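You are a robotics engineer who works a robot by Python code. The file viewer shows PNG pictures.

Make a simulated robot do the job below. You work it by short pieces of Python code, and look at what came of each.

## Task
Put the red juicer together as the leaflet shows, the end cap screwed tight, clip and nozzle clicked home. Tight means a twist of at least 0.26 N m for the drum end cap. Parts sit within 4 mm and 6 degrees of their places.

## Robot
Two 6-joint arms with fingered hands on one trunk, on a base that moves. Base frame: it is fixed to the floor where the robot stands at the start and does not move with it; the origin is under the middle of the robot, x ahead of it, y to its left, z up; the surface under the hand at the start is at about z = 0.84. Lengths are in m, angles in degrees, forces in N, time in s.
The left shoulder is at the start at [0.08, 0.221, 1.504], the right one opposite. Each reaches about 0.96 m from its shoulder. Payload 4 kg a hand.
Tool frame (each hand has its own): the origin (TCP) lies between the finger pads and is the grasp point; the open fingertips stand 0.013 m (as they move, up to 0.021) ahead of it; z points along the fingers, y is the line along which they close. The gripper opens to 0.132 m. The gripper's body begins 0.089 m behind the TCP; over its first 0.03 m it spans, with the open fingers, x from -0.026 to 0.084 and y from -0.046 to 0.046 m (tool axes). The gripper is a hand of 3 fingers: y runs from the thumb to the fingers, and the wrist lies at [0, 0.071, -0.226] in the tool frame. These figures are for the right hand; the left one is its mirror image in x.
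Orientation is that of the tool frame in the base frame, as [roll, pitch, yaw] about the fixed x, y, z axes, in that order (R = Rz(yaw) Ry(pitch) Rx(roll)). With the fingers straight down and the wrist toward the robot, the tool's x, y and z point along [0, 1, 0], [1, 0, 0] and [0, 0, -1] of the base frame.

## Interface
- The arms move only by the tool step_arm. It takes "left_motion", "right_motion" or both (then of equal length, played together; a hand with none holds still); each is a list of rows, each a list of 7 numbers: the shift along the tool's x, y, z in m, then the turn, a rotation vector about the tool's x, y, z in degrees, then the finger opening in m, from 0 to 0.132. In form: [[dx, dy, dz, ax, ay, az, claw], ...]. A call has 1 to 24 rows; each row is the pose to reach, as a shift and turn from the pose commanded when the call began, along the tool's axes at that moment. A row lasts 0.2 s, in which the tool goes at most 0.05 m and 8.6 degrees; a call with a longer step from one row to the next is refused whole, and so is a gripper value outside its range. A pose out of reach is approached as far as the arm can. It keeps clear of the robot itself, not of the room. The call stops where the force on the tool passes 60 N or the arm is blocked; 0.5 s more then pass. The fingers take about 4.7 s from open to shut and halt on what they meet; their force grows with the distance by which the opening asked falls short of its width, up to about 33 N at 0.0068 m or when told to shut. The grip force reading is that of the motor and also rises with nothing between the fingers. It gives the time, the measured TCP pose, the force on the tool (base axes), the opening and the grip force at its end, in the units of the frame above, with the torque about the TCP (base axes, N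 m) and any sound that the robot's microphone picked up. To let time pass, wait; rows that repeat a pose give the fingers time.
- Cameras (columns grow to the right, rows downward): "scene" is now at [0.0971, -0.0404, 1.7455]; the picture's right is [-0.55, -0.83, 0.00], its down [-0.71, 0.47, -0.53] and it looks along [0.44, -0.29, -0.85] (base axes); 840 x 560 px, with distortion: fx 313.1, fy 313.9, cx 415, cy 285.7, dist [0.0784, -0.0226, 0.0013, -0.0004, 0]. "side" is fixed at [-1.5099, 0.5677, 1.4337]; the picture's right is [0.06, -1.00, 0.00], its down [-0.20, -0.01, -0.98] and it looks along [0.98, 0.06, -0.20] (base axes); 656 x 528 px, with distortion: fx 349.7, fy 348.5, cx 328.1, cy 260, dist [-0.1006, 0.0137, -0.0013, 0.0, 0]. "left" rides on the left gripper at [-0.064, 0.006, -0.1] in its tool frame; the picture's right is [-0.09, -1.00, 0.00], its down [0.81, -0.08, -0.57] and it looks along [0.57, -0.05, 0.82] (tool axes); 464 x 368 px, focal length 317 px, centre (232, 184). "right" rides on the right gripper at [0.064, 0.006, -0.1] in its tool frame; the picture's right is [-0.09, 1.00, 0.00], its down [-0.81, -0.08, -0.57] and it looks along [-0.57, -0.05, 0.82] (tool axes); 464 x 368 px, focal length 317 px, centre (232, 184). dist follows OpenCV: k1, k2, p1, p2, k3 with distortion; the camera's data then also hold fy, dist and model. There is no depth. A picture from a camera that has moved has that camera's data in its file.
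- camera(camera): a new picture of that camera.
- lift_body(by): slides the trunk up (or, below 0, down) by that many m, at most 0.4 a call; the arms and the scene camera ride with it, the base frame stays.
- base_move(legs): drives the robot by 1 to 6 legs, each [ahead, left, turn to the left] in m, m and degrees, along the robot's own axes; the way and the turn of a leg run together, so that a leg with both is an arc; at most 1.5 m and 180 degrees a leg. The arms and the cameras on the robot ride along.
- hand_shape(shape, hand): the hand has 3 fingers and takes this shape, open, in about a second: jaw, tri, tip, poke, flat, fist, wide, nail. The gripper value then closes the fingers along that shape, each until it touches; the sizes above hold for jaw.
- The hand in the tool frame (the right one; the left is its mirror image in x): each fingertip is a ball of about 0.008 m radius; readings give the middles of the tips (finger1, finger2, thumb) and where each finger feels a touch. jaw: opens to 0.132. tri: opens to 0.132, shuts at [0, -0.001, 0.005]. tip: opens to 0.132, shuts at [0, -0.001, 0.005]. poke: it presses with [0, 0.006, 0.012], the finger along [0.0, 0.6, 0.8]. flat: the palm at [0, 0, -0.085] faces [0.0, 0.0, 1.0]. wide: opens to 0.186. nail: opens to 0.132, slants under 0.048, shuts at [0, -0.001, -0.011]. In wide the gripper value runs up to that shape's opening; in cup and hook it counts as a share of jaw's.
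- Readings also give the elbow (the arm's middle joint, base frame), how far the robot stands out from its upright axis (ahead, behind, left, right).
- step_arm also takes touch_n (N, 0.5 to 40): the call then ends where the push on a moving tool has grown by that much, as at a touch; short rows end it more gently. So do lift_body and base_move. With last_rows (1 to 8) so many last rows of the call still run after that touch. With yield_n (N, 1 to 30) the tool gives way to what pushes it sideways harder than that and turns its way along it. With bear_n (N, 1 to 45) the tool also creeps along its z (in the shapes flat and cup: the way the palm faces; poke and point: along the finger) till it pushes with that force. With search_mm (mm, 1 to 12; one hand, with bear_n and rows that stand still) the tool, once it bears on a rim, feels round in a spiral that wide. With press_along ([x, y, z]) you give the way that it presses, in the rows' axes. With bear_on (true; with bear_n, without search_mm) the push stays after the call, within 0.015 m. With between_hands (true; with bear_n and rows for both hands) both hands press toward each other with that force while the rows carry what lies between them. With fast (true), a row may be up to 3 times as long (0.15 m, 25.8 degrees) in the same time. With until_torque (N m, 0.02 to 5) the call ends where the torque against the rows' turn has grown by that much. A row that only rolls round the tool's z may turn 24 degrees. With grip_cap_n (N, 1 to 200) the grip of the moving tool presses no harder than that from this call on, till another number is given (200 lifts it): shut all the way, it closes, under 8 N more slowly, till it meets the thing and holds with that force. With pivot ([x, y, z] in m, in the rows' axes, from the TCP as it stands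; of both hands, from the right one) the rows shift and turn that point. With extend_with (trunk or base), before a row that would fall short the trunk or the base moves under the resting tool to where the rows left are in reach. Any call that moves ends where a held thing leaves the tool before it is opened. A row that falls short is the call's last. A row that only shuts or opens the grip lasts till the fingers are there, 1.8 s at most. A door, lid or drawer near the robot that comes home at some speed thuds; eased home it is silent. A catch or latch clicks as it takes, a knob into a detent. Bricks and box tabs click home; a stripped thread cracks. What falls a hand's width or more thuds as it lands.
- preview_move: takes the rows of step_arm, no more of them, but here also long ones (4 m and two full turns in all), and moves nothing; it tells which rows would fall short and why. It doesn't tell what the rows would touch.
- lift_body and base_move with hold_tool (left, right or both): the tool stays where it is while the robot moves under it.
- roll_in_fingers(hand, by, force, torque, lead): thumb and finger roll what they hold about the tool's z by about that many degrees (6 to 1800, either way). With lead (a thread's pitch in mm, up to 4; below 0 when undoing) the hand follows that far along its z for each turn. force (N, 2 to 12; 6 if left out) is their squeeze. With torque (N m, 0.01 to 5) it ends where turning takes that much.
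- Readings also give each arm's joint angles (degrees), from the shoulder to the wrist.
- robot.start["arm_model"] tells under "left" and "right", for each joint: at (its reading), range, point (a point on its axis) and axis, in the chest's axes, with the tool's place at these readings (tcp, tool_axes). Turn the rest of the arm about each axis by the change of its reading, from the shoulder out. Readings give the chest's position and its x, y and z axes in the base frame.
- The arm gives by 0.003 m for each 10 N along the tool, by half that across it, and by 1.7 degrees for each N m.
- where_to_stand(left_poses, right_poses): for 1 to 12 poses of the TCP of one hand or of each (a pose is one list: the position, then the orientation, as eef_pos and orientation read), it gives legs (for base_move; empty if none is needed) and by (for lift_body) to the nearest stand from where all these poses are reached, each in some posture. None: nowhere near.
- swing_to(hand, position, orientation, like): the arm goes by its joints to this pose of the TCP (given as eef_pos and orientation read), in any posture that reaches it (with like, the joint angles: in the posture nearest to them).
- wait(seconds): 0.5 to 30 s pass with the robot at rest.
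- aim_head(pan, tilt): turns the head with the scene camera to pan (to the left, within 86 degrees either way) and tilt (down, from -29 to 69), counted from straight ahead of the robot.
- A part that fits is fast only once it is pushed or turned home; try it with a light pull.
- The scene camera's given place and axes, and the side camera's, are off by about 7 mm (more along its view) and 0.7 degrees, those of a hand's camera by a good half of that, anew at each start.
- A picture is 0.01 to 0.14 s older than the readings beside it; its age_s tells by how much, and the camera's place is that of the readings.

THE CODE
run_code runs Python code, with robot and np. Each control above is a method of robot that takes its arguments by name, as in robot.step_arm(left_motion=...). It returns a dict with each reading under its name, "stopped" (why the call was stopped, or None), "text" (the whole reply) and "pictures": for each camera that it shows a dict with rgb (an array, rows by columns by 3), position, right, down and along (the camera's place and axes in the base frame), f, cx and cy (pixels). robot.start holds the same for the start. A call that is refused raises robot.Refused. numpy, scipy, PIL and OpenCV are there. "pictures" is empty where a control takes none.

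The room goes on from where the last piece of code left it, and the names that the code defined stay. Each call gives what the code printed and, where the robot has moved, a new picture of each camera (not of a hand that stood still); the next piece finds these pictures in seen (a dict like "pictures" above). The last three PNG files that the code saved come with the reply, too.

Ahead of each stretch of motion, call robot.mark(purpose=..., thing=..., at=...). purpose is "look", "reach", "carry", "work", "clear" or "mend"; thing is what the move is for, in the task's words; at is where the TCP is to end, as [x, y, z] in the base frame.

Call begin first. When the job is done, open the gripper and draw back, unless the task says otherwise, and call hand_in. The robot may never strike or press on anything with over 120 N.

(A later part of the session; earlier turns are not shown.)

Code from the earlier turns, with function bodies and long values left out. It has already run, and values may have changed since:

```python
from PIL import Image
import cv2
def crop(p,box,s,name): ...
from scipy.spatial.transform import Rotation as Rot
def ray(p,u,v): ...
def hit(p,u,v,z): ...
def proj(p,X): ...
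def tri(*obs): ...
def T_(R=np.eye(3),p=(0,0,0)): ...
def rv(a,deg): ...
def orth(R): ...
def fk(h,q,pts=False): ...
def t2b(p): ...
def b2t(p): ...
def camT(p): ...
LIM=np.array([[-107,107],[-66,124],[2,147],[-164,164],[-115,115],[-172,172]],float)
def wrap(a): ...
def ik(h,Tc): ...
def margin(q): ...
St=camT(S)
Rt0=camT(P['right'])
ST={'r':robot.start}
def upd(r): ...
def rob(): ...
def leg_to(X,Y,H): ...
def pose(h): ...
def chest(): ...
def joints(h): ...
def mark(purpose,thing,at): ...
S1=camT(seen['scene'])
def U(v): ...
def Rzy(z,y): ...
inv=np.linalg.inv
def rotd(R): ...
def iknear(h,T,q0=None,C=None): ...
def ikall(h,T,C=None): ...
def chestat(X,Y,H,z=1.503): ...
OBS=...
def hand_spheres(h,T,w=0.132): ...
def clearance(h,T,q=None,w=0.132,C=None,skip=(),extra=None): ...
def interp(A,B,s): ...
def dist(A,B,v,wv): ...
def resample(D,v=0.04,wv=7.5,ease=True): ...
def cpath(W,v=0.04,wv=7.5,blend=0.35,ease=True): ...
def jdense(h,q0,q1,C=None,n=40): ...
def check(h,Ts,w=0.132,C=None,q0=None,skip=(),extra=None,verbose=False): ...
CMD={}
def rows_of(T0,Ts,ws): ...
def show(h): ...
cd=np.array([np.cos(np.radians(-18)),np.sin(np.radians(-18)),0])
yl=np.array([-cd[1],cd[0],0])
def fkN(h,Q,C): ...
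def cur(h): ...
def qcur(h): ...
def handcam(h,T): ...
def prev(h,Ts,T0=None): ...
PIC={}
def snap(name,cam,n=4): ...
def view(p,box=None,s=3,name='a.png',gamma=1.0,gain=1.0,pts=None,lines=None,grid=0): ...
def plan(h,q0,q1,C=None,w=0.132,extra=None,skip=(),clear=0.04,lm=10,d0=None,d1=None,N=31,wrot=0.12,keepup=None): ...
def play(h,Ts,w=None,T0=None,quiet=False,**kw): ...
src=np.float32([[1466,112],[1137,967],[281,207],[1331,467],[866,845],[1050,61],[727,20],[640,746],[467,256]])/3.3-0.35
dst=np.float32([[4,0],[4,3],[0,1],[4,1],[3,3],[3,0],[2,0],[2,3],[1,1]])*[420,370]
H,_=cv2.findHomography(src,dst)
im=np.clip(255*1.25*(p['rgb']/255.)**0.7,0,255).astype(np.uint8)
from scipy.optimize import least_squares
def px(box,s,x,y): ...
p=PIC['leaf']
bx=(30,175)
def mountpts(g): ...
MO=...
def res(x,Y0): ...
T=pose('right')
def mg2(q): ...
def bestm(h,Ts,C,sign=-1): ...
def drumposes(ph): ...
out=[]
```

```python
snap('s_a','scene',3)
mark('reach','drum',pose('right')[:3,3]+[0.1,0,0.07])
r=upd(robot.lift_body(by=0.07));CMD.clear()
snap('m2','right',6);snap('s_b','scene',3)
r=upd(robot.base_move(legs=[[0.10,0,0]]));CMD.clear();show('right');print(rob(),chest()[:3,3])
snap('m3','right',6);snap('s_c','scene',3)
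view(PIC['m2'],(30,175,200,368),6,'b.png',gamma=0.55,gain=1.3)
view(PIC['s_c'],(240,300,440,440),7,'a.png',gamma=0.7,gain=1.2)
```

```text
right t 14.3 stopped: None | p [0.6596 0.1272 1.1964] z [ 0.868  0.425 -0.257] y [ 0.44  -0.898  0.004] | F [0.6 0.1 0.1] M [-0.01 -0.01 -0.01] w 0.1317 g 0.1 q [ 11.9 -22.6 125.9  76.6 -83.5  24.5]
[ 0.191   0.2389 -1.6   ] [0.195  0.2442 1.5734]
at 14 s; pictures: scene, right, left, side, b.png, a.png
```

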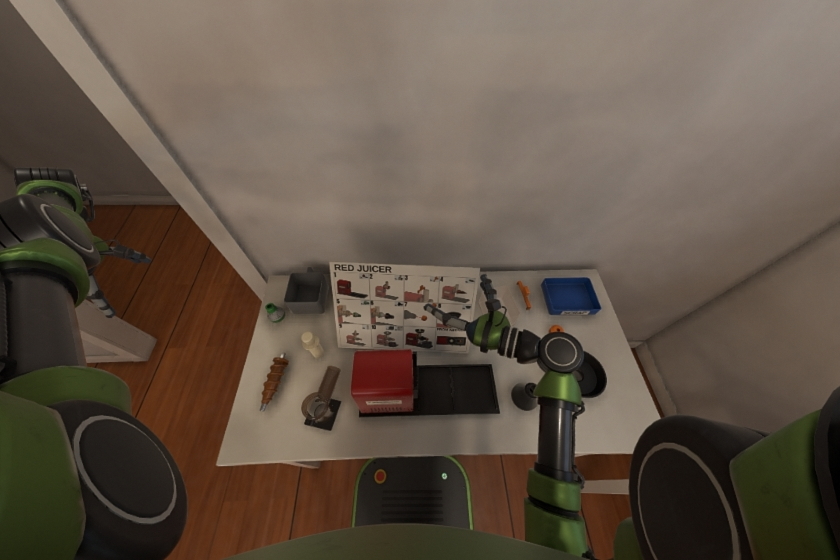

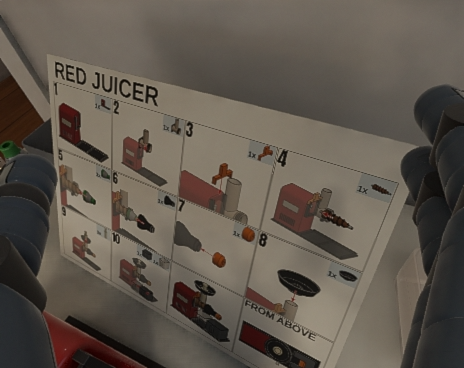

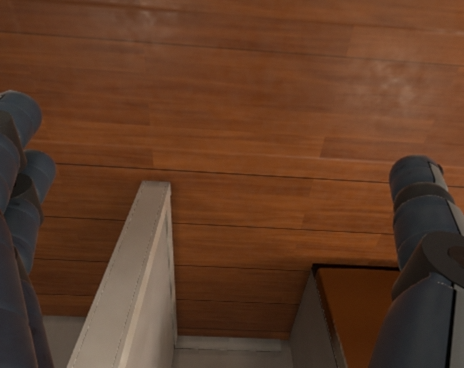

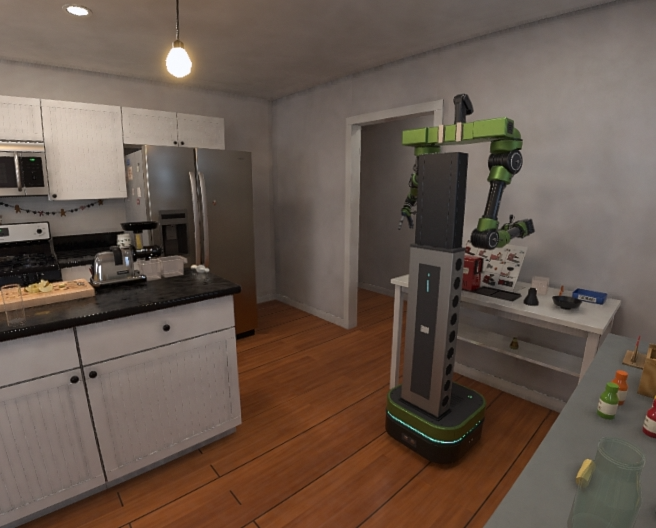

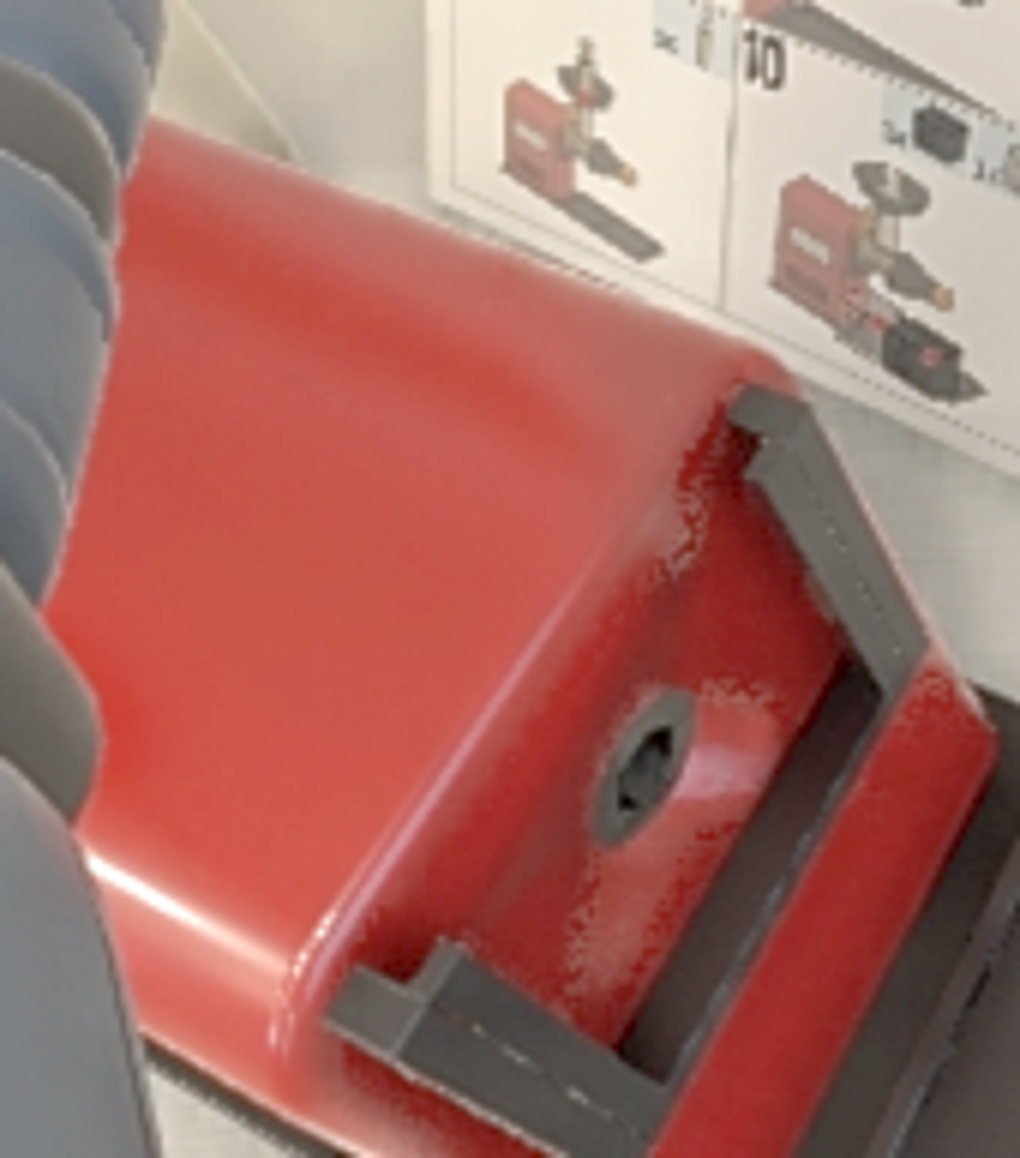

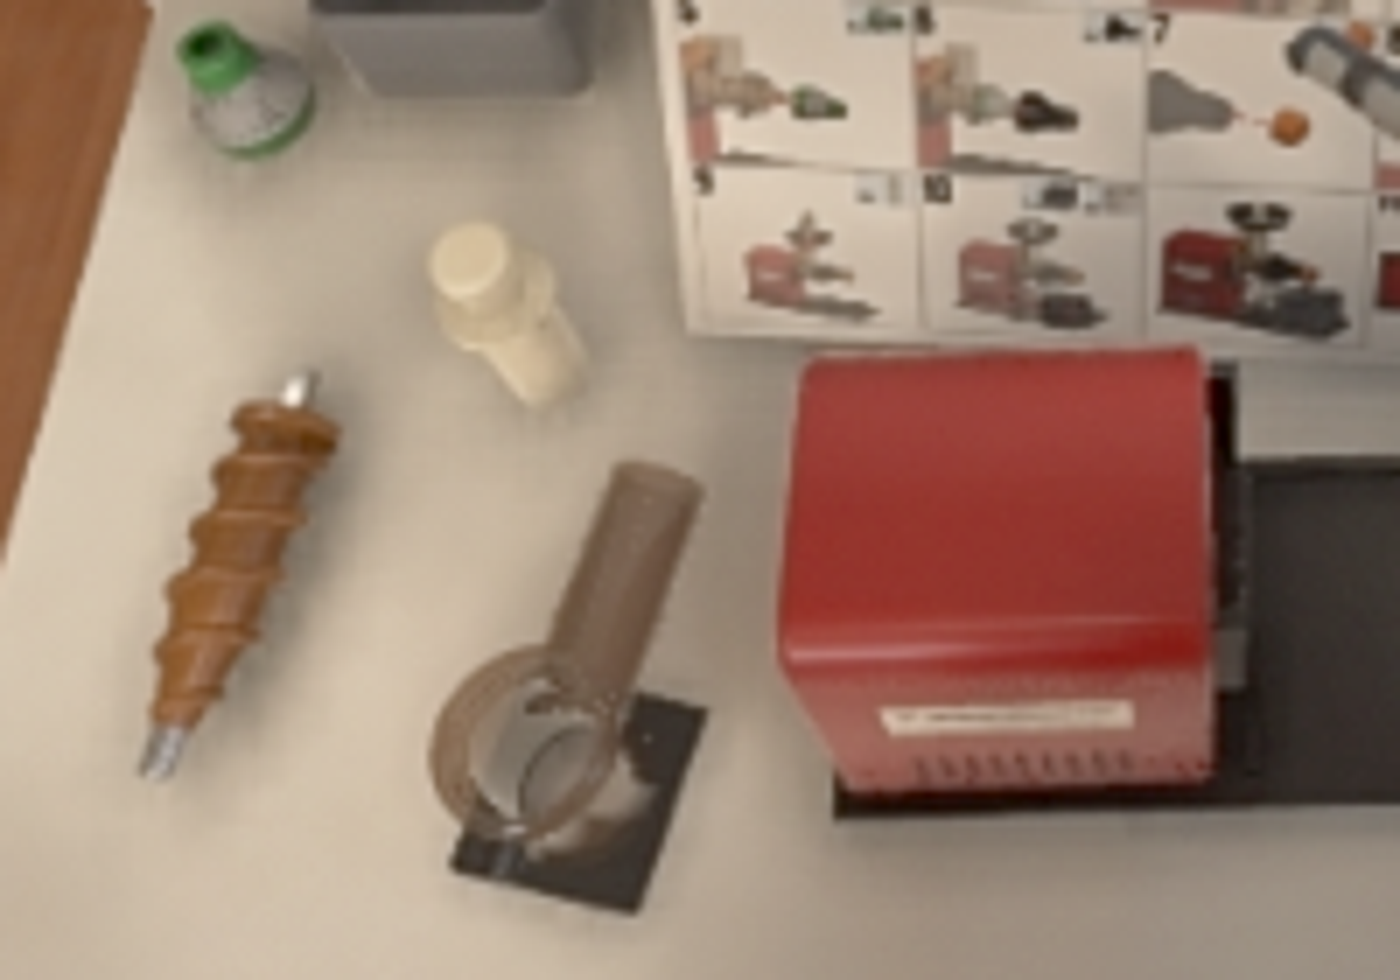

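```python
MO['m2']={k:px(bx,6,*v) for k,v in dict(fib=(727,416),fob=(748,386),fof=(806,404),flf=(757,477),flb=(745,472),fjf=(783,440),fsc=(767,434),fbo=(929,646),ffl=(886,698),nfl=(666,1083),nlf=(461,948),nlb=(442,939),njf=(427,1003),nof=(392,1060),nob=(324,1020),nib=(358,964),nsc=(409,992),hex=(645,767)).items()}
def mountpts(g):
    wi,wo,wl,d,ds,zt,zf,zb=g
    m=dict(fib=(wi,0,zt),fob=(wo,0,zt),fof=(wo,-d,zt),flf=(wl,-d,zt),flb=(wl,-ds,zt),fjf=(wi,-d,zt),fsc=(wi,-ds,zt),fbo=(wo,-d,zb),ffl=(wl,-d,zf))
    m.update({'n'+k[1:]:(-v[0],v[1],v[2]) for k,v in list(m.items())});m['hex']=(0,0,0);return m
def res(x):
    m=mountpts(x[4:]);R=rv([0,0,1],x[3]);o=x[:3]
    return np.concatenate([proj(PIC[n],o+R@np.array(m[k]))[0]-v for n in MO for k,v in MO[n].items()])
s=least_squares(res,[.54,.24,.98,0,.036,.044,.03,.01,.007,.04,-.04,-.045]);print(s.x,np.abs(s.fun).max(),s.fun.std());MG=s.x
for n in ('leaf','m2','m3'):
    c=handcam('right',PIC[n]['Tr']);print(n,(c['position']-PIC[n]['position'])*1000,c['along']-PIC[n]['along'],PIC[n]['position'])
Sc=PIC['s_c'];b1=(240,210);b2=(240,300);b0=(190,160)
print('ring',tri((St,*px(b0,4,385,550)),(S1,*px(b1,6,449,903)),(Sc,*px(b2,7,522,744))))
print('flange NL',tri((St,*px(b0,4,349,625)),(S1,*px(b1,6,383,1026)),(Sc,*px(b2,7,448,868))))
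print('flange NR',tri((St,*px(b0,4,434,664)),(S1,*px(b1,6,545,1061)),(Sc,*px(b2,7,637,912))))
print('flange FR',tri((St,*px(b0,4,496,584)),(S1,*px(b1,6,604,899)),(Sc,*px(b2,7,708,708))))
print('ring r',hit(Sc,*px(b2,7,430,748),.936),hit(Sc,*px(b2,7,614,738),.936))
```

```text
[ 0.5389  0.2254  1.0107  0.7574  0.0393  0.0456  0.0327  0.0101  0.0074  0.0365 -0.0407 -0.0482] 1.535238707988583 0.6079257298211947
leaf [-0.2434 -0.6886 -0.5458] [-0.0002  0.0017  0.0008] [0.4947 0.0883 1.2129]
m2 [-0.0916  0.1581  0.2542] [0.0003 0.0039 0.0019] [0.4939 0.0871 1.2828]
m3 [-0.6546 -0.3492 -1.4351] [-0.0009  0.0029  0.0005] [0.5912 0.0863 1.2846]
ring (array([0.4854, 0.5013, 0.9306]), [0.0004732151472201187, 0.0016740014051608145, 0.001962537972792034])
flange NL (array([0.4577, 0.5497, 0.8444]), [0.00046940091599176483, 0.0013205841389280588, 0.0010689570388918291])
flange NR (array([0.4387, 0.4727, 0.8432]), [0.0006796454575867464, 0.001506259931384892, 0.0009636466980906538])
flange FR (array([0.5162, 0.4542, 0.8381]), [0.0006700205897926387, 0.0015670187420655844, 0.0013484825536819092])
ring r [0.4834 0.5353 0.936 ] [0.484  0.4675 0.936 ]
at 14 s; pictures: none, as the robot has not moved
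```

```python
def hd(a): return np.array([np.cos(np.radians(a)),np.sin(np.radians(a)),0])
DN=np.array([0,0,-1.]);UP=-DN
OBS['motor']=([0.48,0.215,0.84],[0.60,0.395,1.05]);OBS['drum']=([.44,.45,.84],[.60,.55,.94])
Tp=T_(Rzy(DN,hd(-13.7)),[0.486,0.501,1.01]);print(ikall('right',Tp))
D=plan('right',qcur('right'),ikall('right',Tp)[0],clear=0.05,lm=12)
Ts=resample(D,0.045,7.5);check('right',Ts,verbose=True);prev('right',Ts)
for i,T in enumerate(Ts): print(i,proj(handcam('right',T),[[.486,.501,.93],[.486,.501,.84],[.54,.23,1.04]]).round(0).tolist())
```

```text
[array([ -59.334 ,   26.6963,   66.1072,   39.0769, -103.8745,   77.4357]), array([ -59.334 ,   26.6963,   66.1072, -140.9231,  103.8745, -102.5643])]
0 [0.6605 0.1401 1.1897] [ 10. -20. 123.  78. -86.  24.] (0.0745, 'leaf3', 1)
1 [0.6608 0.1646 1.1778] [  8. -17. 118.  80. -90.  24.] (0.0588, 'leaf3', 1)
2 [0.6568 0.1922 1.1683] [  5. -14. 115.  80. -94.  24.] (0.0494, 'leaf3', 1)
3 [0.6471 0.224  1.1598] [ -0. -12. 114.  77. -97.  27.] (0.0485, 'leaf3', 1)
4 [0.6343 0.2558 1.1519] [ -7. -10. 116.  71. -97.  32.] (0.0546, 'leaf3', 1)
5 [0.6218 0.2899 1.1426] [-15.  -8. 117.  65. -96.  39.] (0.0618, 'leaf3', 1)
6 [0.6111 0.3262 1.13  ] [-22.  -5. 114.  61. -98.  45.] (0.0653, 'leaf3', 0)
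7 [0.601  0.3607 1.1181] [ -28.   -0.  110.   57. -100.   49.] (0.0541, 'motor', 2)
8 [0.5898 0.3942 1.1084] [ -34.    4.  106.   53. -102.   53.] (0.0489, 'motor', 2)
9 [0.5761 0.4293 1.0976] [ -41.    9.  101.   47. -103.   57.] (0.0541, 'motor', 1)
10 [0.5573 0.4636 1.0783] [ -48.   13.   94.   43. -102.   63.] (0.0462, 'motor', 1)
11 [0.5362 0.4859 1.0538] [ -53.   18.   86.   41. -102.   68.] (0.0499, 'motor', 4)
12 [0.516  0.4966 1.0322] [ -56.   21.   78.   40. -102.   72.] (0.0569, 'motor', 4)
13 [0.4964 0.5    1.0156] [ -58.   25.   70.   39. -103.   76.] (0.0616, 'drum', 1)
14 [0.4866 0.5    1.0091] [ -59.   27.   66.   39. -104.   77.] (0.0551, 'drum', 1)
rows 15 margin (11.1, 14) clear (0.0462, 'motor', 1, 10) max joint step 8.4 end [ -59.   27.   66.   39. -104.   77.]
every row is in reach
0 [[-96.0, 336.0], [-37.0, 354.0], [43.0, 415.0]]
1 [[-51.0, 301.0], [1.0, 323.0], [64.0, 405.0]]
2 [[-14.0, 268.0], [32.0, 292.0], [88.0, 396.0]]
3 [[11.0, 234.0], [54.0, 259.0], [116.0, 390.0]]
4 [[23.0, 203.0], [64.0, 229.0], [148.0, 390.0]]
5 [[34.0, 178.0], [75.0, 203.0], [185.0, 401.0]]
6 [[54.0, 158.0], [93.0, 181.0], [221.0, 429.0]]
7 [[73.0, 143.0], [110.0, 164.0], [249.0, 464.0]]
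8 [[88.0, 133.0], [122.0, 150.0], [269.0, 493.0]]
9 [[100.0, 131.0], [130.0, 141.0], [292.0, 512.0]]
10 [[123.0, 136.0], [146.0, 135.0], [330.0, 524.0]]
11 [[153.0, 133.0], [171.0, 121.0], [371.0, 524.0]]
12 [[183.0, 123.0], [195.0, 100.0], [399.0, 511.0]]
13 [[213.0, 106.0], [218.0, 73.0], [417.0, 486.0]]
14 [[229.0, 95.0], [230.0, 57.0], [423.0, 471.0]]
at 14 s; pictures: scene, side
```

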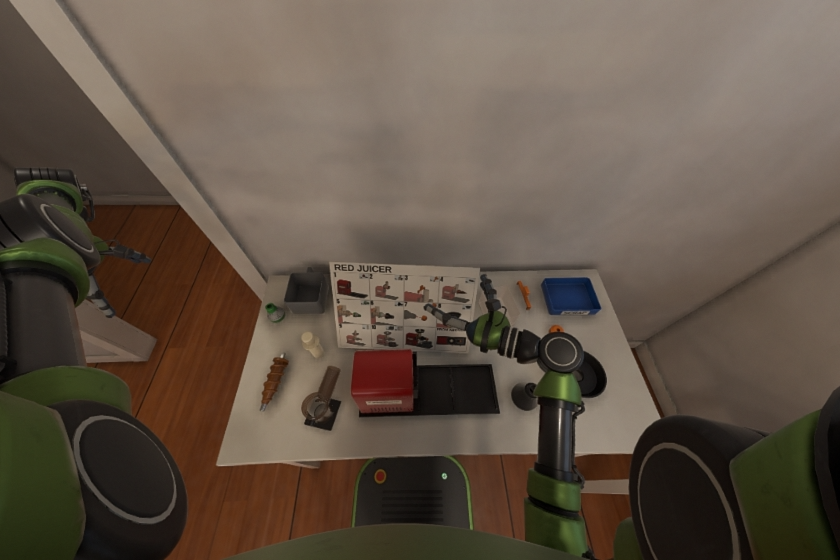

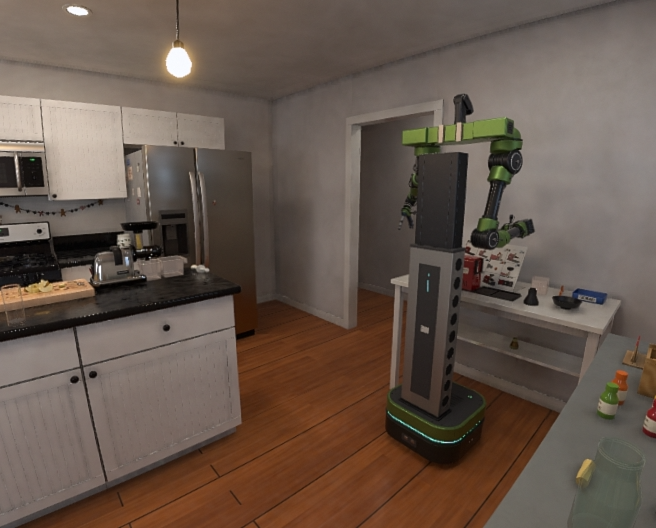

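```python
mark('reach','drum',[0.486,0.501,0.925])
r=play('right',Ts[:9],quiet=True)
if not r['bad']:
    snap('d1','right',5)
    r=play('right',Ts[9:],w=np.linspace(0.127,0.10,6))
    snap('d2','right',5)
    view(PIC['d1'],None,3,'a.png',gamma=0.7);view(PIC['d2'],(130,0,440,200),5,'b.png',gamma=0.7)
```

```text
right t 19.3 stopped: None | p [0.4858 0.4988 1.0075] z [ 0.003 -0.003 -1.   ] y [ 0.972 -0.237  0.003] | F [-0.2 -0.5  0.5] M [ 0.01 -0.02  0.  ] w 0.0994 g 0.1 q [ -59.7   25.8   67.6   38.8 -104.1   78.1]
   > right joints allow a turn about the tool's z of: [90.0, -20.0]
   err [-0.7 -1.2 -1.6] [-0.18 -0.17 -0.01]
at 19 s; pictures: scene, right, side, a.png, b.png
```

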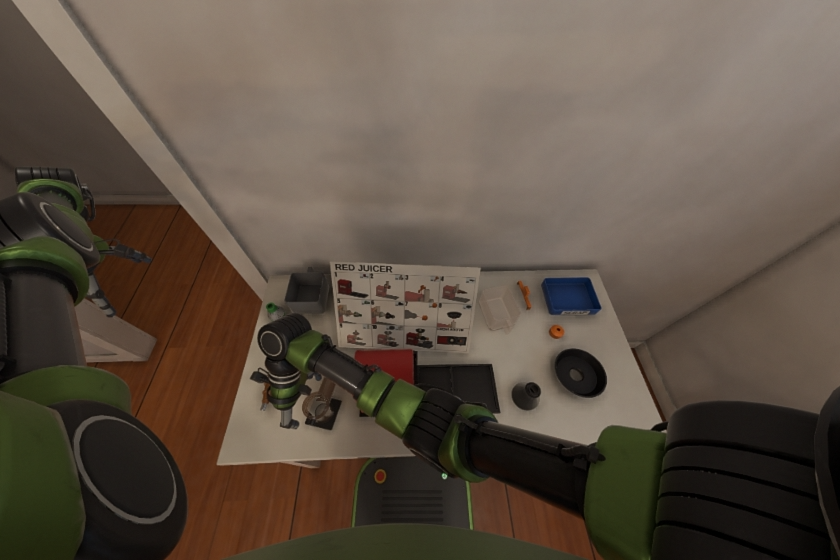

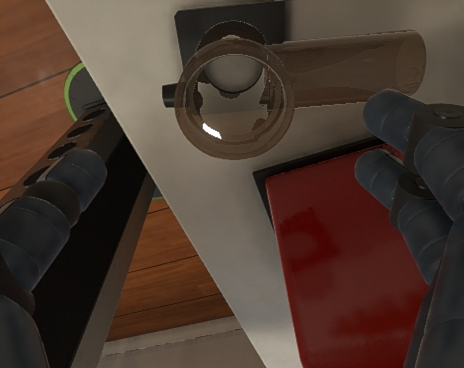

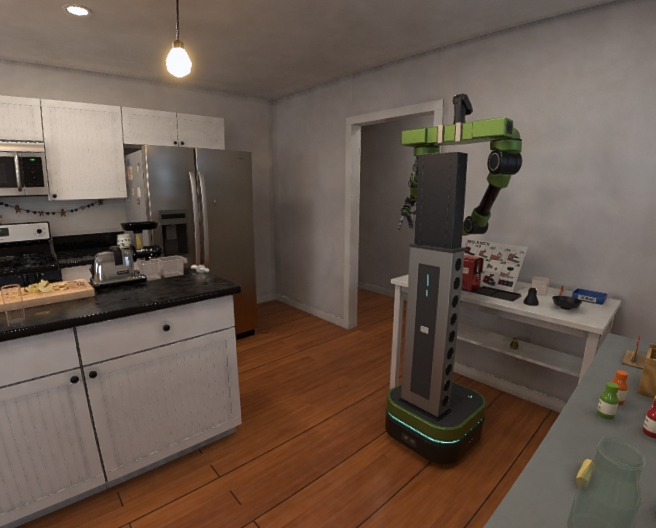

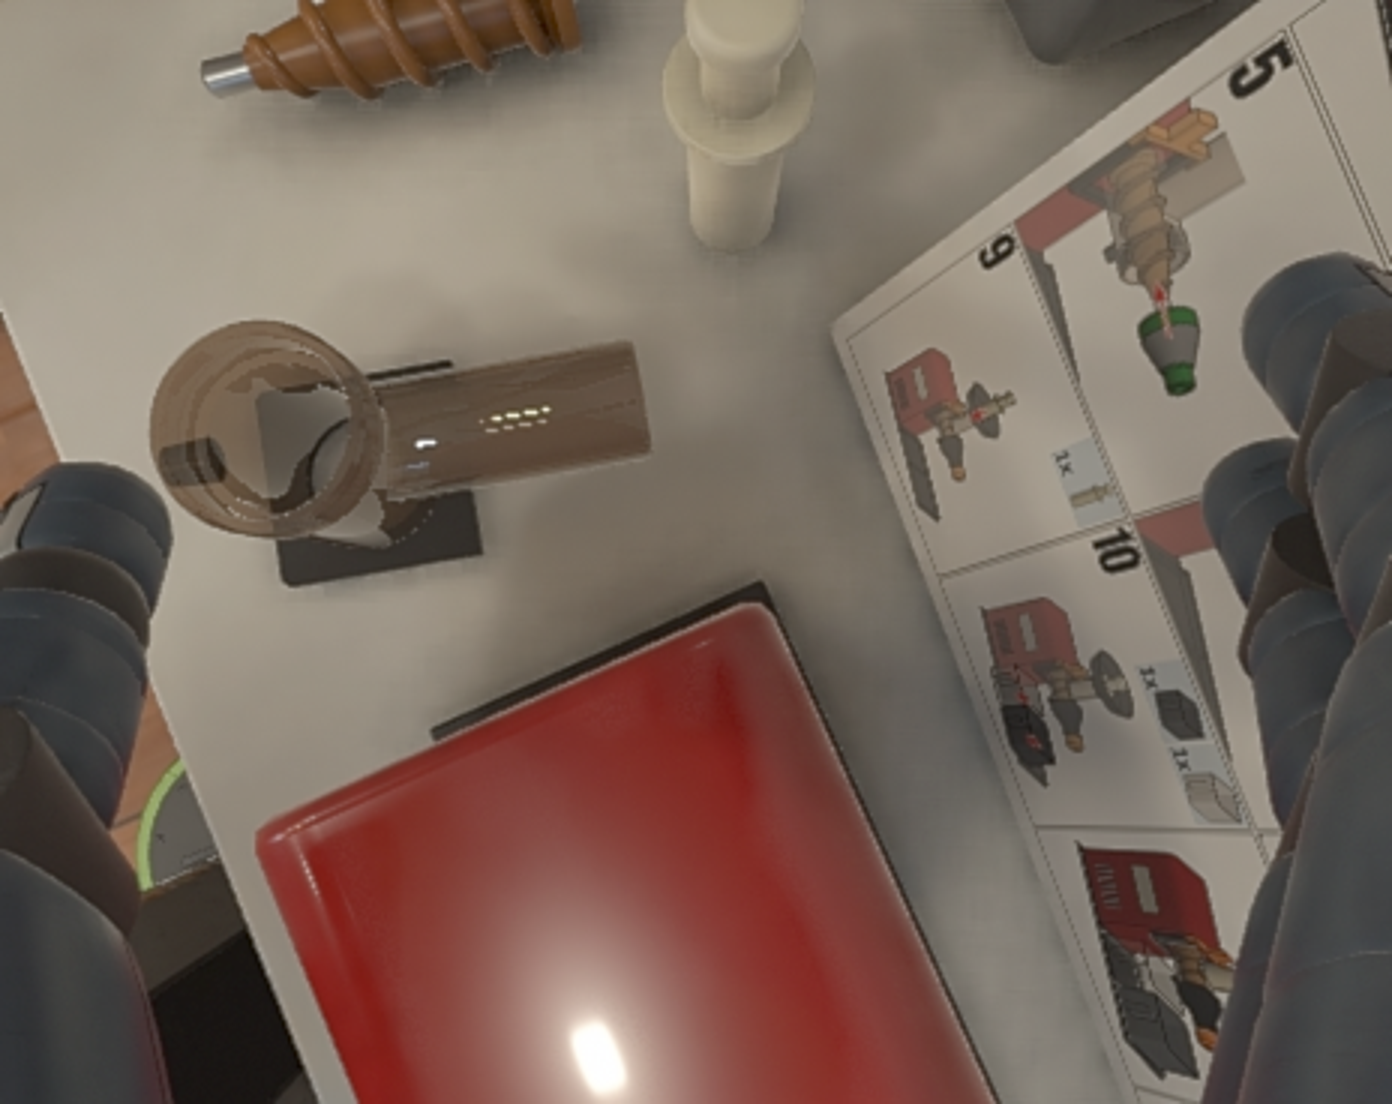

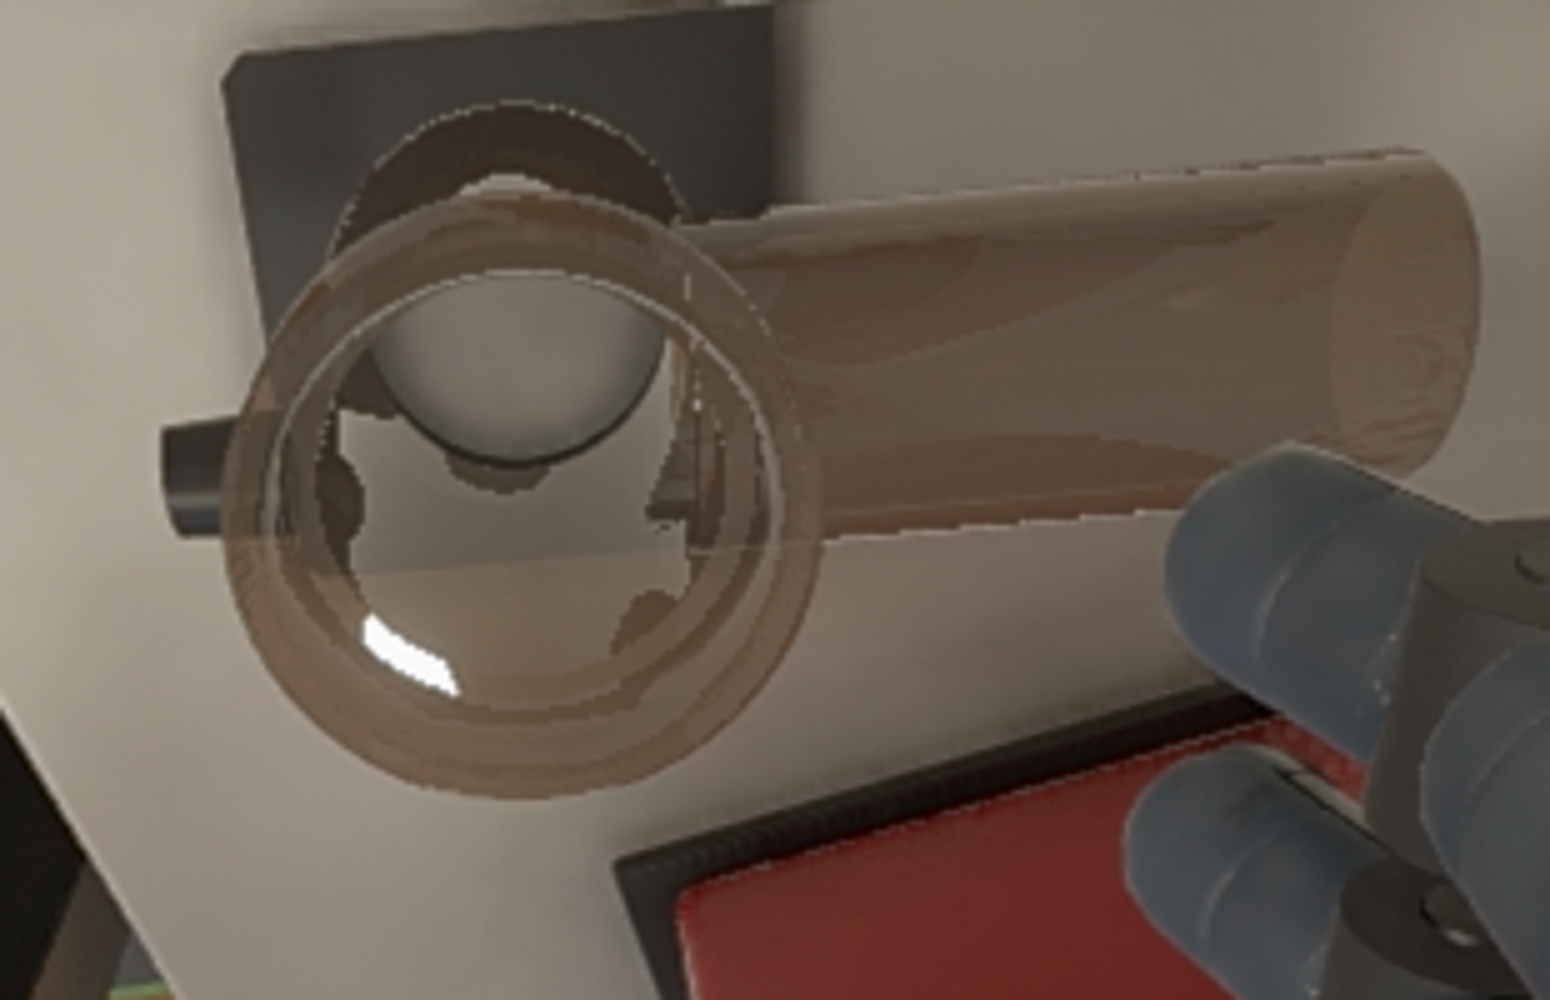

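```python
PIC['s_0']=St;PIC['r_0']=Rt0
def kind(p): return p.get('kind') or ('scene' if p['rgb'].shape[1]==840 else 'side' if p['rgb'].shape[1]==656 else 'right' if 'Tr' not in p or np.linalg.norm(handcam('right',p['Tr'])['position']-p['position'])<0.01 else 'left')
CAL={k:np.zeros(6) for k in ('scene','right','left','side')};NZ={}
def corr(p,d):
    R=orth(np.stack([p['right'],p['down'],p['along']],1));q=dict(p)
    q['position']=p['position']+R@d[:3]*1e-3;R=R@Rot.from_rotvec(d[3:],degrees=True).as_matrix()
    q['right'],q['down'],q['along']=R.T;return q
def cam(n): return corr(PIC[n],CAL[kind(PIC[n])]+NZ.get(n,0))
# leaflet plane
LTL=tri((St,322,175),(S1,328.3,217.7),(PIC['m3'],47.5,55))[0];LTR=tri((St,457.5,201),(S1,480,223.5))[0];LBR=tri((St,439.5,290),(S1,467.5,315.5))[0]
lu=U(LTR-LTL);lv=LBR-LTR;lv=U(lv-lu*(lv@lu));print(LTL,LTR,LBR,np.linalg.norm(LTR-LTL),np.linalg.norm(LBR-LTR))
def rect(p,c,half=0.045,res=0.001):
    g=np.arange(-half,half+1e-9,res);A,B=np.meshgrid(g,g)
    uv=proj(p,c+A.reshape(-1,1)*lu+B.reshape(-1,1)*lv).astype(np.float32)
    h,w=p['rgb'].shape[:2];ok=((uv[:,0]>0)&(uv[:,0]<w-1)&(uv[:,1]>0)&(uv[:,1]<h-1)).mean()
    return cv2.remap(p['rgb'][...,1].astype(np.float32),uv[:,0].reshape(A.shape),uv[:,1].reshape(A.shape),cv2.INTER_CUBIC,borderMode=cv2.BORDER_REPLICATE),ok
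OB={};PT={}
for i in range(4):
    for j in range(3):
        k=f'L{i}{j}';PT[k]=LTL+lu*(0.06+0.1*i)+lv*(0.075+0.088*j);OB[k]={'m2':tuple(proj(PIC['m2'],PT[k])[0])}
def matchleaf(n,thr=0.93):
    got=[]
    for k in [k for k in OB if k[0]=='L' and len(k)==3]:
        o,d=ray(cam('m2'),*OB[k]['m2']);c=o+d*((PT[k]-o)@d)
        if (c-cam(n)['position'])@cam(n)['along']<0.05: continue
        a,_=rect(cam('m2'),c,0.04);b,ok=rect(cam(n),c,0.06)
        if rect(cam(n),c,0.04)[1]<0.98: continue
        sc=kind(PIC[n])=='scene'
        f=lambda im,s:cv2.GaussianBlur(im,(0,0),s)-cv2.GaussianBlur(im,(0,0),10)
        a=f(rect(cam('m2'),c,0.06)[0],2.5 if sc else 1.2)[20:-20,20:-20];b=f(b,1.6 if sc else 1.2)
        m=cv2.matchTemplate(b,a,cv2.TM_CCOEFF_NORMED);y,x=np.unravel_index(m.argmax(),m.shape)
        OB[k].pop(n,None)
        if m.max()<thr or min(x,y)<1 or max(x,y)>m.shape[0]-2: continue
        dx=x-20+0.5*(m[y,x-1]-m[y,x+1])/(m[y,x-1]-2*m[y,x]+m[y,x+1]);dy=y-20+0.5*(m[y-1,x]-m[y+1,x])/(m[y-1,x]-2*m[y,x]+m[y+1,x])
        OB[k][n]=tuple(proj(cam(n),c+lu*dx*1e-3+lv*dy*1e-3)[0]);got.append((k,round(float(dx),1),round(float(dy),1)))
    return got
for n in ('leaf','m3','d1','s_0','s_a','s_b','s_c'): print(n,matchleaf(n,0.9))
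bd=(130,0)
OB['plateNL']={'d1':px((0,0),3,431,731),'d2':px(bd,5,614,860),'s_c':px(b2,7,834,820),'s_a':px(b1,6,709,990)}
OB['pushtop']={'s_0':(293,241),'s_a':px(b1,6,398,510),'s_c':px(b2,7,468,262)}
def BA(extra=None,xe=None,verbose=True):
    global MG
    keys=[k for k in OB if len(OB[k])>1]
    for k in keys:
        if k not in PT: PT[k]=tri(*[(cam(n),*v) for n,v in OB[k].items()])[0]
    names=sorted({n for k in keys for n in OB[k]}|set(MO)|set(getattr(extra,'pics',[])));kd={n:kind(PIC[n]) for n in names};cs=['scene','right','left']
    x0=np.r_[np.concatenate([CAL[c] for c in cs]),np.concatenate([NZ.get(n,np.zeros(6)) for n in names]),np.concatenate([PT[k] for k in keys])*1e3,MG*1e3,[] if xe is None else xe]
    def unp(x):
        a=18+6*len(names);b=a+3*len(keys)
        return dict(zip(cs,x[:18].reshape(3,6))),dict(zip(names,x[18:a].reshape(-1,6))),dict(zip(keys,x[a:b].reshape(-1,3)*1e-3)),x[b:b+12]*1e-3,x[b+12:]
    def f(x,rep=False):
        cal,nz,pt,mg,e=unp(x);R=[cal['scene']/[4,4,6,.4,.4,.4],cal['right']/[2.2,2.2,3,.25,.25,.25],cal['left']/[2.2,2.2,3,.25,.25,.25]]
        cm={n:corr(PIC[n],cal[kd[n]]+nz[n]) for n in names};m=mountpts(mg[4:]);Rm=rv([0,0,1],mg[3])
        for n in names:
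            R.append(nz[n]/[.5,.5,.5,.08,.08,.08]);ks=[k for k in keys if n in OB[k]]
            if ks:
                e_=proj(cm[n],[pt[k] for k in ks])-[OB[k][n] for k in ks];R.append((e_/np.array([0.15 if k[0]=='L' else 0.5 for k in ks])[:,None]).ravel())
                if rep: print(n,len(ks),np.abs(e_).max().round(2),ks[np.abs(e_).max(1).argmax()],nz[n].round(2))
            if n in MO: R.append((proj(cm[n],[mg[:3]+Rm@np.array(m[k]) for k in MO[n]])-list(MO[n].values())).ravel()/0.5)
        if extra: R.append(extra(e,cm,pt,mg))
        return np.concatenate(R)
    s=least_squares(f,x0,loss='soft_l1',f_scale=2,x_scale='jac',max_nfev=25)
    cal,nz,pt,MG,e=unp(s.x);CAL.update(cal);NZ.update(nz);PT.update(pt)
    sd=unp(np.sqrt(np.diag(np.linalg.pinv(s.jac.T@s.jac))))
    if verbose: f(s.x,True)
    for c in cs: print(c,cal[c].round(2),'+-',sd[0][c].round(2))
    print('mount',MG,'+-',sd[3][:4]);return e,sd[4]
BA()
A=np.array([PT[k] for k in PT if k[0]=='L' and len(OB[k])>2]);nrm=np.linalg.svd(A-A.mean(0))[2][2];print((A-A.mean(0))@nrm*1e3)
lu=U(lu-nrm*(lu@nrm));lv=U(lv-nrm*(lv@nrm))
for n in ('leaf','m3','d1','s_0','s_a','s_b','s_c'): print(n,len(matchleaf(n,0.92)),end='; ')
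BA();print(PT['plateNL'],PT['pushtop'])
```

```text
[0.8277 0.4644 1.1048] [0.8001 0.0468 1.1002] [0.6532 0.0597 0.8346] 0.41846598273597096 0.303816885839901
leaf [('L00', -2.9, -1.0), ('L01', -3.0, -1.0), ('L10', -2.6, -1.0), ('L11', -2.9, -1.1), ('L12', -2.9, -1.1), ('L20', -2.5, -1.1), ('L21', -2.6, -1.1), ('L22', -2.9, -1.1), ('L30', -2.4, -1.1), ('L31', -2.5, -1.1), ('L32', -2.8, -1.2)]
m3 [('L00', -4.2, 1.5), ('L01', -4.1, 2.5), ('L02', -4.0, 3.7), ('L10', -3.5, 1.8), ('L11', -3.5, 3.0), ('L12', -3.3, 4.0), ('L20', -2.4, 1.9), ('L21', -2.3, 3.2), ('L22', -2.6, 4.3), ('L30', -1.5, 2.2), ('L31', -1.1, 3.5)]
d1 [('L02', -0.6, -4.2), ('L12', -0.1, -4.4)]
s_0 [('L00', -6.2, 4.1), ('L01', -7.0, 3.3), ('L10', -6.8, 5.2), ('L11', -7.6, 4.3), ('L20', -7.8, 6.4), ('L21', -8.9, 5.1), ('L22', -9.3, 4.3), ('L30', -8.9, 7.6), ('L31', -10.4, 6.4), ('L32', -11.6, 4.9)]
s_a [('L00', -5.8, 2.4), ('L01', -6.2, 1.8), ('L10', -6.1, 3.7), ('L11', -6.6, 3.0), ('L20', -7.0, 5.1), ('L21', -7.6, 4.1), ('L30', -8.1, 6.6), ('L31', -9.2, 5.3), ('L32', -9.2, 3.7)]
s_b [('L00', -6.2, 3.0), ('L01', -6.6, 2.3), ('L10', -6.4, 4.3), ('L11', -7.2, 3.5), ('L20', -7.4, 5.6), ('L21', -8.2, 4.8), ('L30', -8.5, 7.1), ('L31', -9.6, 5.9)]
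s_c [('L00', -7.1, 4.2), ('L01', -7.5, 4.2), ('L02', -7.5, 4.1), ('L10', -6.9, 5.8), ('L11', -7.3, 5.6), ('L12', -7.8, 5.0), ('L20', -7.3, 6.9), ('L22', -8.5, 6.3), ('L30', -8.2, 8.8), ('L32', -9.8, 7.3)]
d1 3 0.27 plateNL [-0.2   0.08 -0.06 -0.01 -0.03  0.03]
d2 1 0.12 plateNL [ 0.12  0.02 -0.01 -0.    0.02  0.  ]
leaf 11 0.06 L10 [ 0.25  0.12 -0.91 -0.04  0.03 -0.05]
m2 12 0.09 L02 [-0.78 -0.21  0.21  0.04 -0.06 -0.01]
m3 11 0.16 L31 [0.37 0.02 0.79 0.   0.02 0.06]
s_0 11 0.33 pushtop [ 0.06 -0.01 -0.07  0.01  0.02 -0.01]
s_a 11 0.94 plateNL [ 0.01  0.07 -0.01 -0.03 -0.   -0.01]
s_b 8 0.11 L31 [ 0.    0.05 -0.14 -0.02  0.   -0.01]
s_c 12 0.34 plateNL [-0.03 -0.08  0.2   0.05 -0.01  0.02]
scene [ 2.38  2.04 -2.9   0.24  0.19 -0.3 ] +- [2.82 2.46 3.27 0.15 0.17 0.18]
right [-2.1   0.61  3.7  -0.   -0.16  0.31] +- [1.73 1.33 1.72 0.13 0.16 0.17]
left [ 0.  0.  0. -0.  0.  0.] +- [2.2  2.2  3.   0.25 0.25 0.25]
mount [ 0.541   0.2353  0.9989  0.5547  0.0409  0.0475  0.0342  0.0105  0.0077  0.0379 -0.0425 -0.0504] +- [0.0016 0.0016 0.0024 0.2394]
[-0.1936 -0.0455 -0.0077 -0.1504 -0.184   0.4837  0.164   0.1549  0.1303  0.1461  0.1558 -0.6537]
leaf 11; m3 11; d1 2; s_0 10; s_a 9; s_b 8; s_c 10; d1 3 0.27 plateNL [-0.19  0.09 -0.07 -0.01 -0.03  0.04]
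d2 1 0.11 plateNL [ 0.12  0.02 -0.01 -0.    0.02  0.  ]
leaf 11 0.06 L12 [ 0.26  0.1  -0.98 -0.03  0.04 -0.05]
m2 12 0.09 L02 [-0.75 -0.21  0.18  0.05 -0.06 -0.01]
m3 11 0.11 L10 [ 0.35  0.04  0.95 -0.01  0.01  0.05]
s_0 11 0.34 pushtop [ 0.05  0.01 -0.07  0.01  0.01 -0.01]
s_a 11 0.97 plateNL [ 0.01  0.07 -0.01 -0.02 -0.   -0.01]
s_b 8 0.09 L31 [-0.    0.05 -0.11 -0.02 -0.   -0.  ]
s_c 12 0.32 plateNL [-0.03 -0.08  0.16  0.05 -0.    0.02]
scene [ 1.95  2.8  -3.32  0.28  0.22 -0.28] +- [2.8  2.5  3.28 0.15 0.17 0.18]
right [-1.98  0.63  3.76 -0.01 -0.18  0.3 ] +- [1.72 1.34 1.72 0.14 0.16 0.17]
left [ 0.  0. -0.  0. -0. -0.] +- [2.2  2.2  3.   0.25 0.25 0.25]
mount [ 0.541   0.2351  0.9991  0.5656  0.0409  0.0475  0.0341  0.0105  0.0077  0.0378 -0.0425 -0.0504] +- [0.0016 0.0016 0.0024 0.2396]
[0.4693 0.3908 0.8431] [0.6659 0.5374 0.9655]
at 19 s; pictures: none, as the robot has not moved
```

```python
def circ(c,ax,r,n=73):
    ax=U(ax);a=U(np.cross(ax,[0.3,0.5,0.81]));b=np.cross(ax,a);t=np.linspace(0,2*np.pi,n)[:,None]
    return np.array(c)+r*(np.cos(t)*a+np.sin(t)*b)
def dcurve(p,C,uvs):
    q=proj(p,C);a=q[:-1];d=q[1:]-a;out=[]
    for uv in uvs:
        t=np.clip(((uv-a)*d).sum(1)/((d*d).sum(1)+1e-12),0,1);e=uv-(a+t[:,None]*d);i=np.linalg.norm(e,axis=1).argmin()
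        out.append(np.linalg.norm(e[i])*np.sign(d[i,0]*e[i,1]-d[i,1]*e[i,0]))
    return np.array(out)
def dcyl(p,c,ax,r,uvs):
    out=[]
    for uv in uvs:
        o,d=ray(p,*uv);n=U(np.cross(d,ax));out.append((abs((np.array(c)-o)@n)-r)/np.linalg.norm(np.array(c)-o)*p['f'])
    return np.array(out)
def PX(box,s,L): return np.array([px(box,s,*v) for v in L])
def drumres(x,cm,pt=None,mg=None):
    cx,cy,yaw,zf,hw,lu_,ld,ch,zr,rr,ri,zc,rc,lc,rb=x*1e-3;yaw*=1e3
    a=hd(yaw);b=hd(yaw+90);o=np.array([cx,cy,0]);F=lambda s,t:o+a*s+b*t+UP*zf
    c1,c2=cm['d1'],cm['d2'];R=[]
    R.append((proj(c2,[F(lu_,hw),F(-ld+ch,hw),F(-ld,hw-ch)])-PX(bd,5,[(773,4),(241,56),(221,83)])).ravel())
    R.append(dcurve(c2,[F(-.05,-hw),F(.05,-hw)],PX(bd,5,[(330,576),(650,551)])))
    R.append((proj(c1,[F(lu_,hw),F(lu_,-hw),F(-ld+ch,-hw),F(-ld,-hw+ch)])-PX((0,0),3,[(449,360),(478,553),(290,587),(281,578)])).ravel()*0.7)
    R.append(dcurve(c2,circ(o+UP*zr,UP,rr),PX(bd,5,[(222,520),(822,500),(520,799),(735,715),(305,715)])))
    R.append(dcurve(c2,circ(o+UP*zr,UP,ri),PX(bd,5,[(272,520),(520,272),(778,510)])))
    R.append(dcurve(c1,circ(o+UP*zr,UP,rr),PX((0,0),3,[(150,420),(258,320),(270,537),(185,505),(180,352)])))
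    R.append(dcurve(c2,circ(o+UP*zf,UP,rb),PX(bd,5,[(520,103),(345,228),(680,205)])))
    R.append(dcyl(c2,o+UP*zc+a*.07,a,rc,PX(bd,5,[(780,207),(1410,150),(830,540),(1180,510)])))
    R.append(dcyl(c1,o+UP*zc+a*.07,a,rc,PX((0,0),3,[(380,384),(625,341),(392,497),(645,454)])))
    R.append(dcurve(c2,circ(o+UP*zc+a*lc,a,rc),PX(bd,5,[(1480,280)])))
    R.append(dcurve(c1,circ(o+UP*zc+a*lc,a,rc),PX((0,0),3,[(644,395)])))
    return np.concatenate(R)/0.5
drumres.pics=['d1','d2']
XD,sd=BA(drumres,np.array([486,501,-13.7,846,40,40,40,3,933,33,28,895,19,110,26.]),False)
for n,a,b in zip('cx,cy,yaw,zf,hw,lu,ld,ch,zr,rr,ri,zc,rc,lc,rb'.split(','),XD,sd): print(n,round(a,1),round(b,1),end=' | ')
print((drumres(XD,{n:cam(n) for n in ('d1','d2')})*0.5).round(1))
o=np.r_[XD[:2]*1e-3,0]
view(cam('d1'),(40,90,230,210),8,'a.png',gamma=0.7,gain=1.2,lines=[circ(o+UP*XD[8]*1e-3,UP,XD[9]*1e-3),circ(o+UP*(XD[8]-15)*1e-3,UP,XD[9]*1e-3)])
view(PIC['d1'],(345,25,425,140),10,'b.png',gamma=0.7,gain=1.2)
```

```text
scene [ 2.79  2.41 -5.6   0.3   0.1  -0.32] +- [2.81 2.43 3.17 0.15 0.16 0.16]
right [-1.66 -0.17  3.3   0.07 -0.35  0.26] +- [1.68 1.21 1.57 0.12 0.13 0.15]
left [-0. -0.  0. -0.  0. -0.] +- [2.2  2.2  3.   0.25 0.25 0.25]
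mount [ 0.5411  0.2359  0.9997  0.713   0.041   0.0476  0.0342  0.0105  0.0078  0.0378 -0.0424 -0.0503] +- [0.0014 0.0015 0.0024 0.208 ]
cx 485.9 1.6 | cy 496.5 1.6 | yaw -14.1 0.2 | zf 848.5 1.9 | hw 39.3 0.3 | lu 39.3 0.5 | ld 39.4 0.5 | ch 3.2 0.3 | zr 939.6 1.6 | rr 32.6 0.3 | ri 27.4 0.3 | zc 894.4 1.7 | rc 20.2 0.2 | lc 132.1 1.2 | rb 29.4 0.3 | [  0.2  -1.   -0.1   0.    0.3   0.2   0.    0.7  -0.5   0.2  -0.3   0.   -0.2  -0.3  -0.3   0.3  -0.4  -0.9  -0.   -0.    0.6  -0.5   0.2   0.3
  -0.    0.3   1.8  -0.9   0.8   0.8  -0.1  -0.6   1.4   0.5   0.    0.2  -0.7  -0.7  -0.4  -0.1   0.8 -14.6]
at 19 s; pictures: a.png, b.png
```

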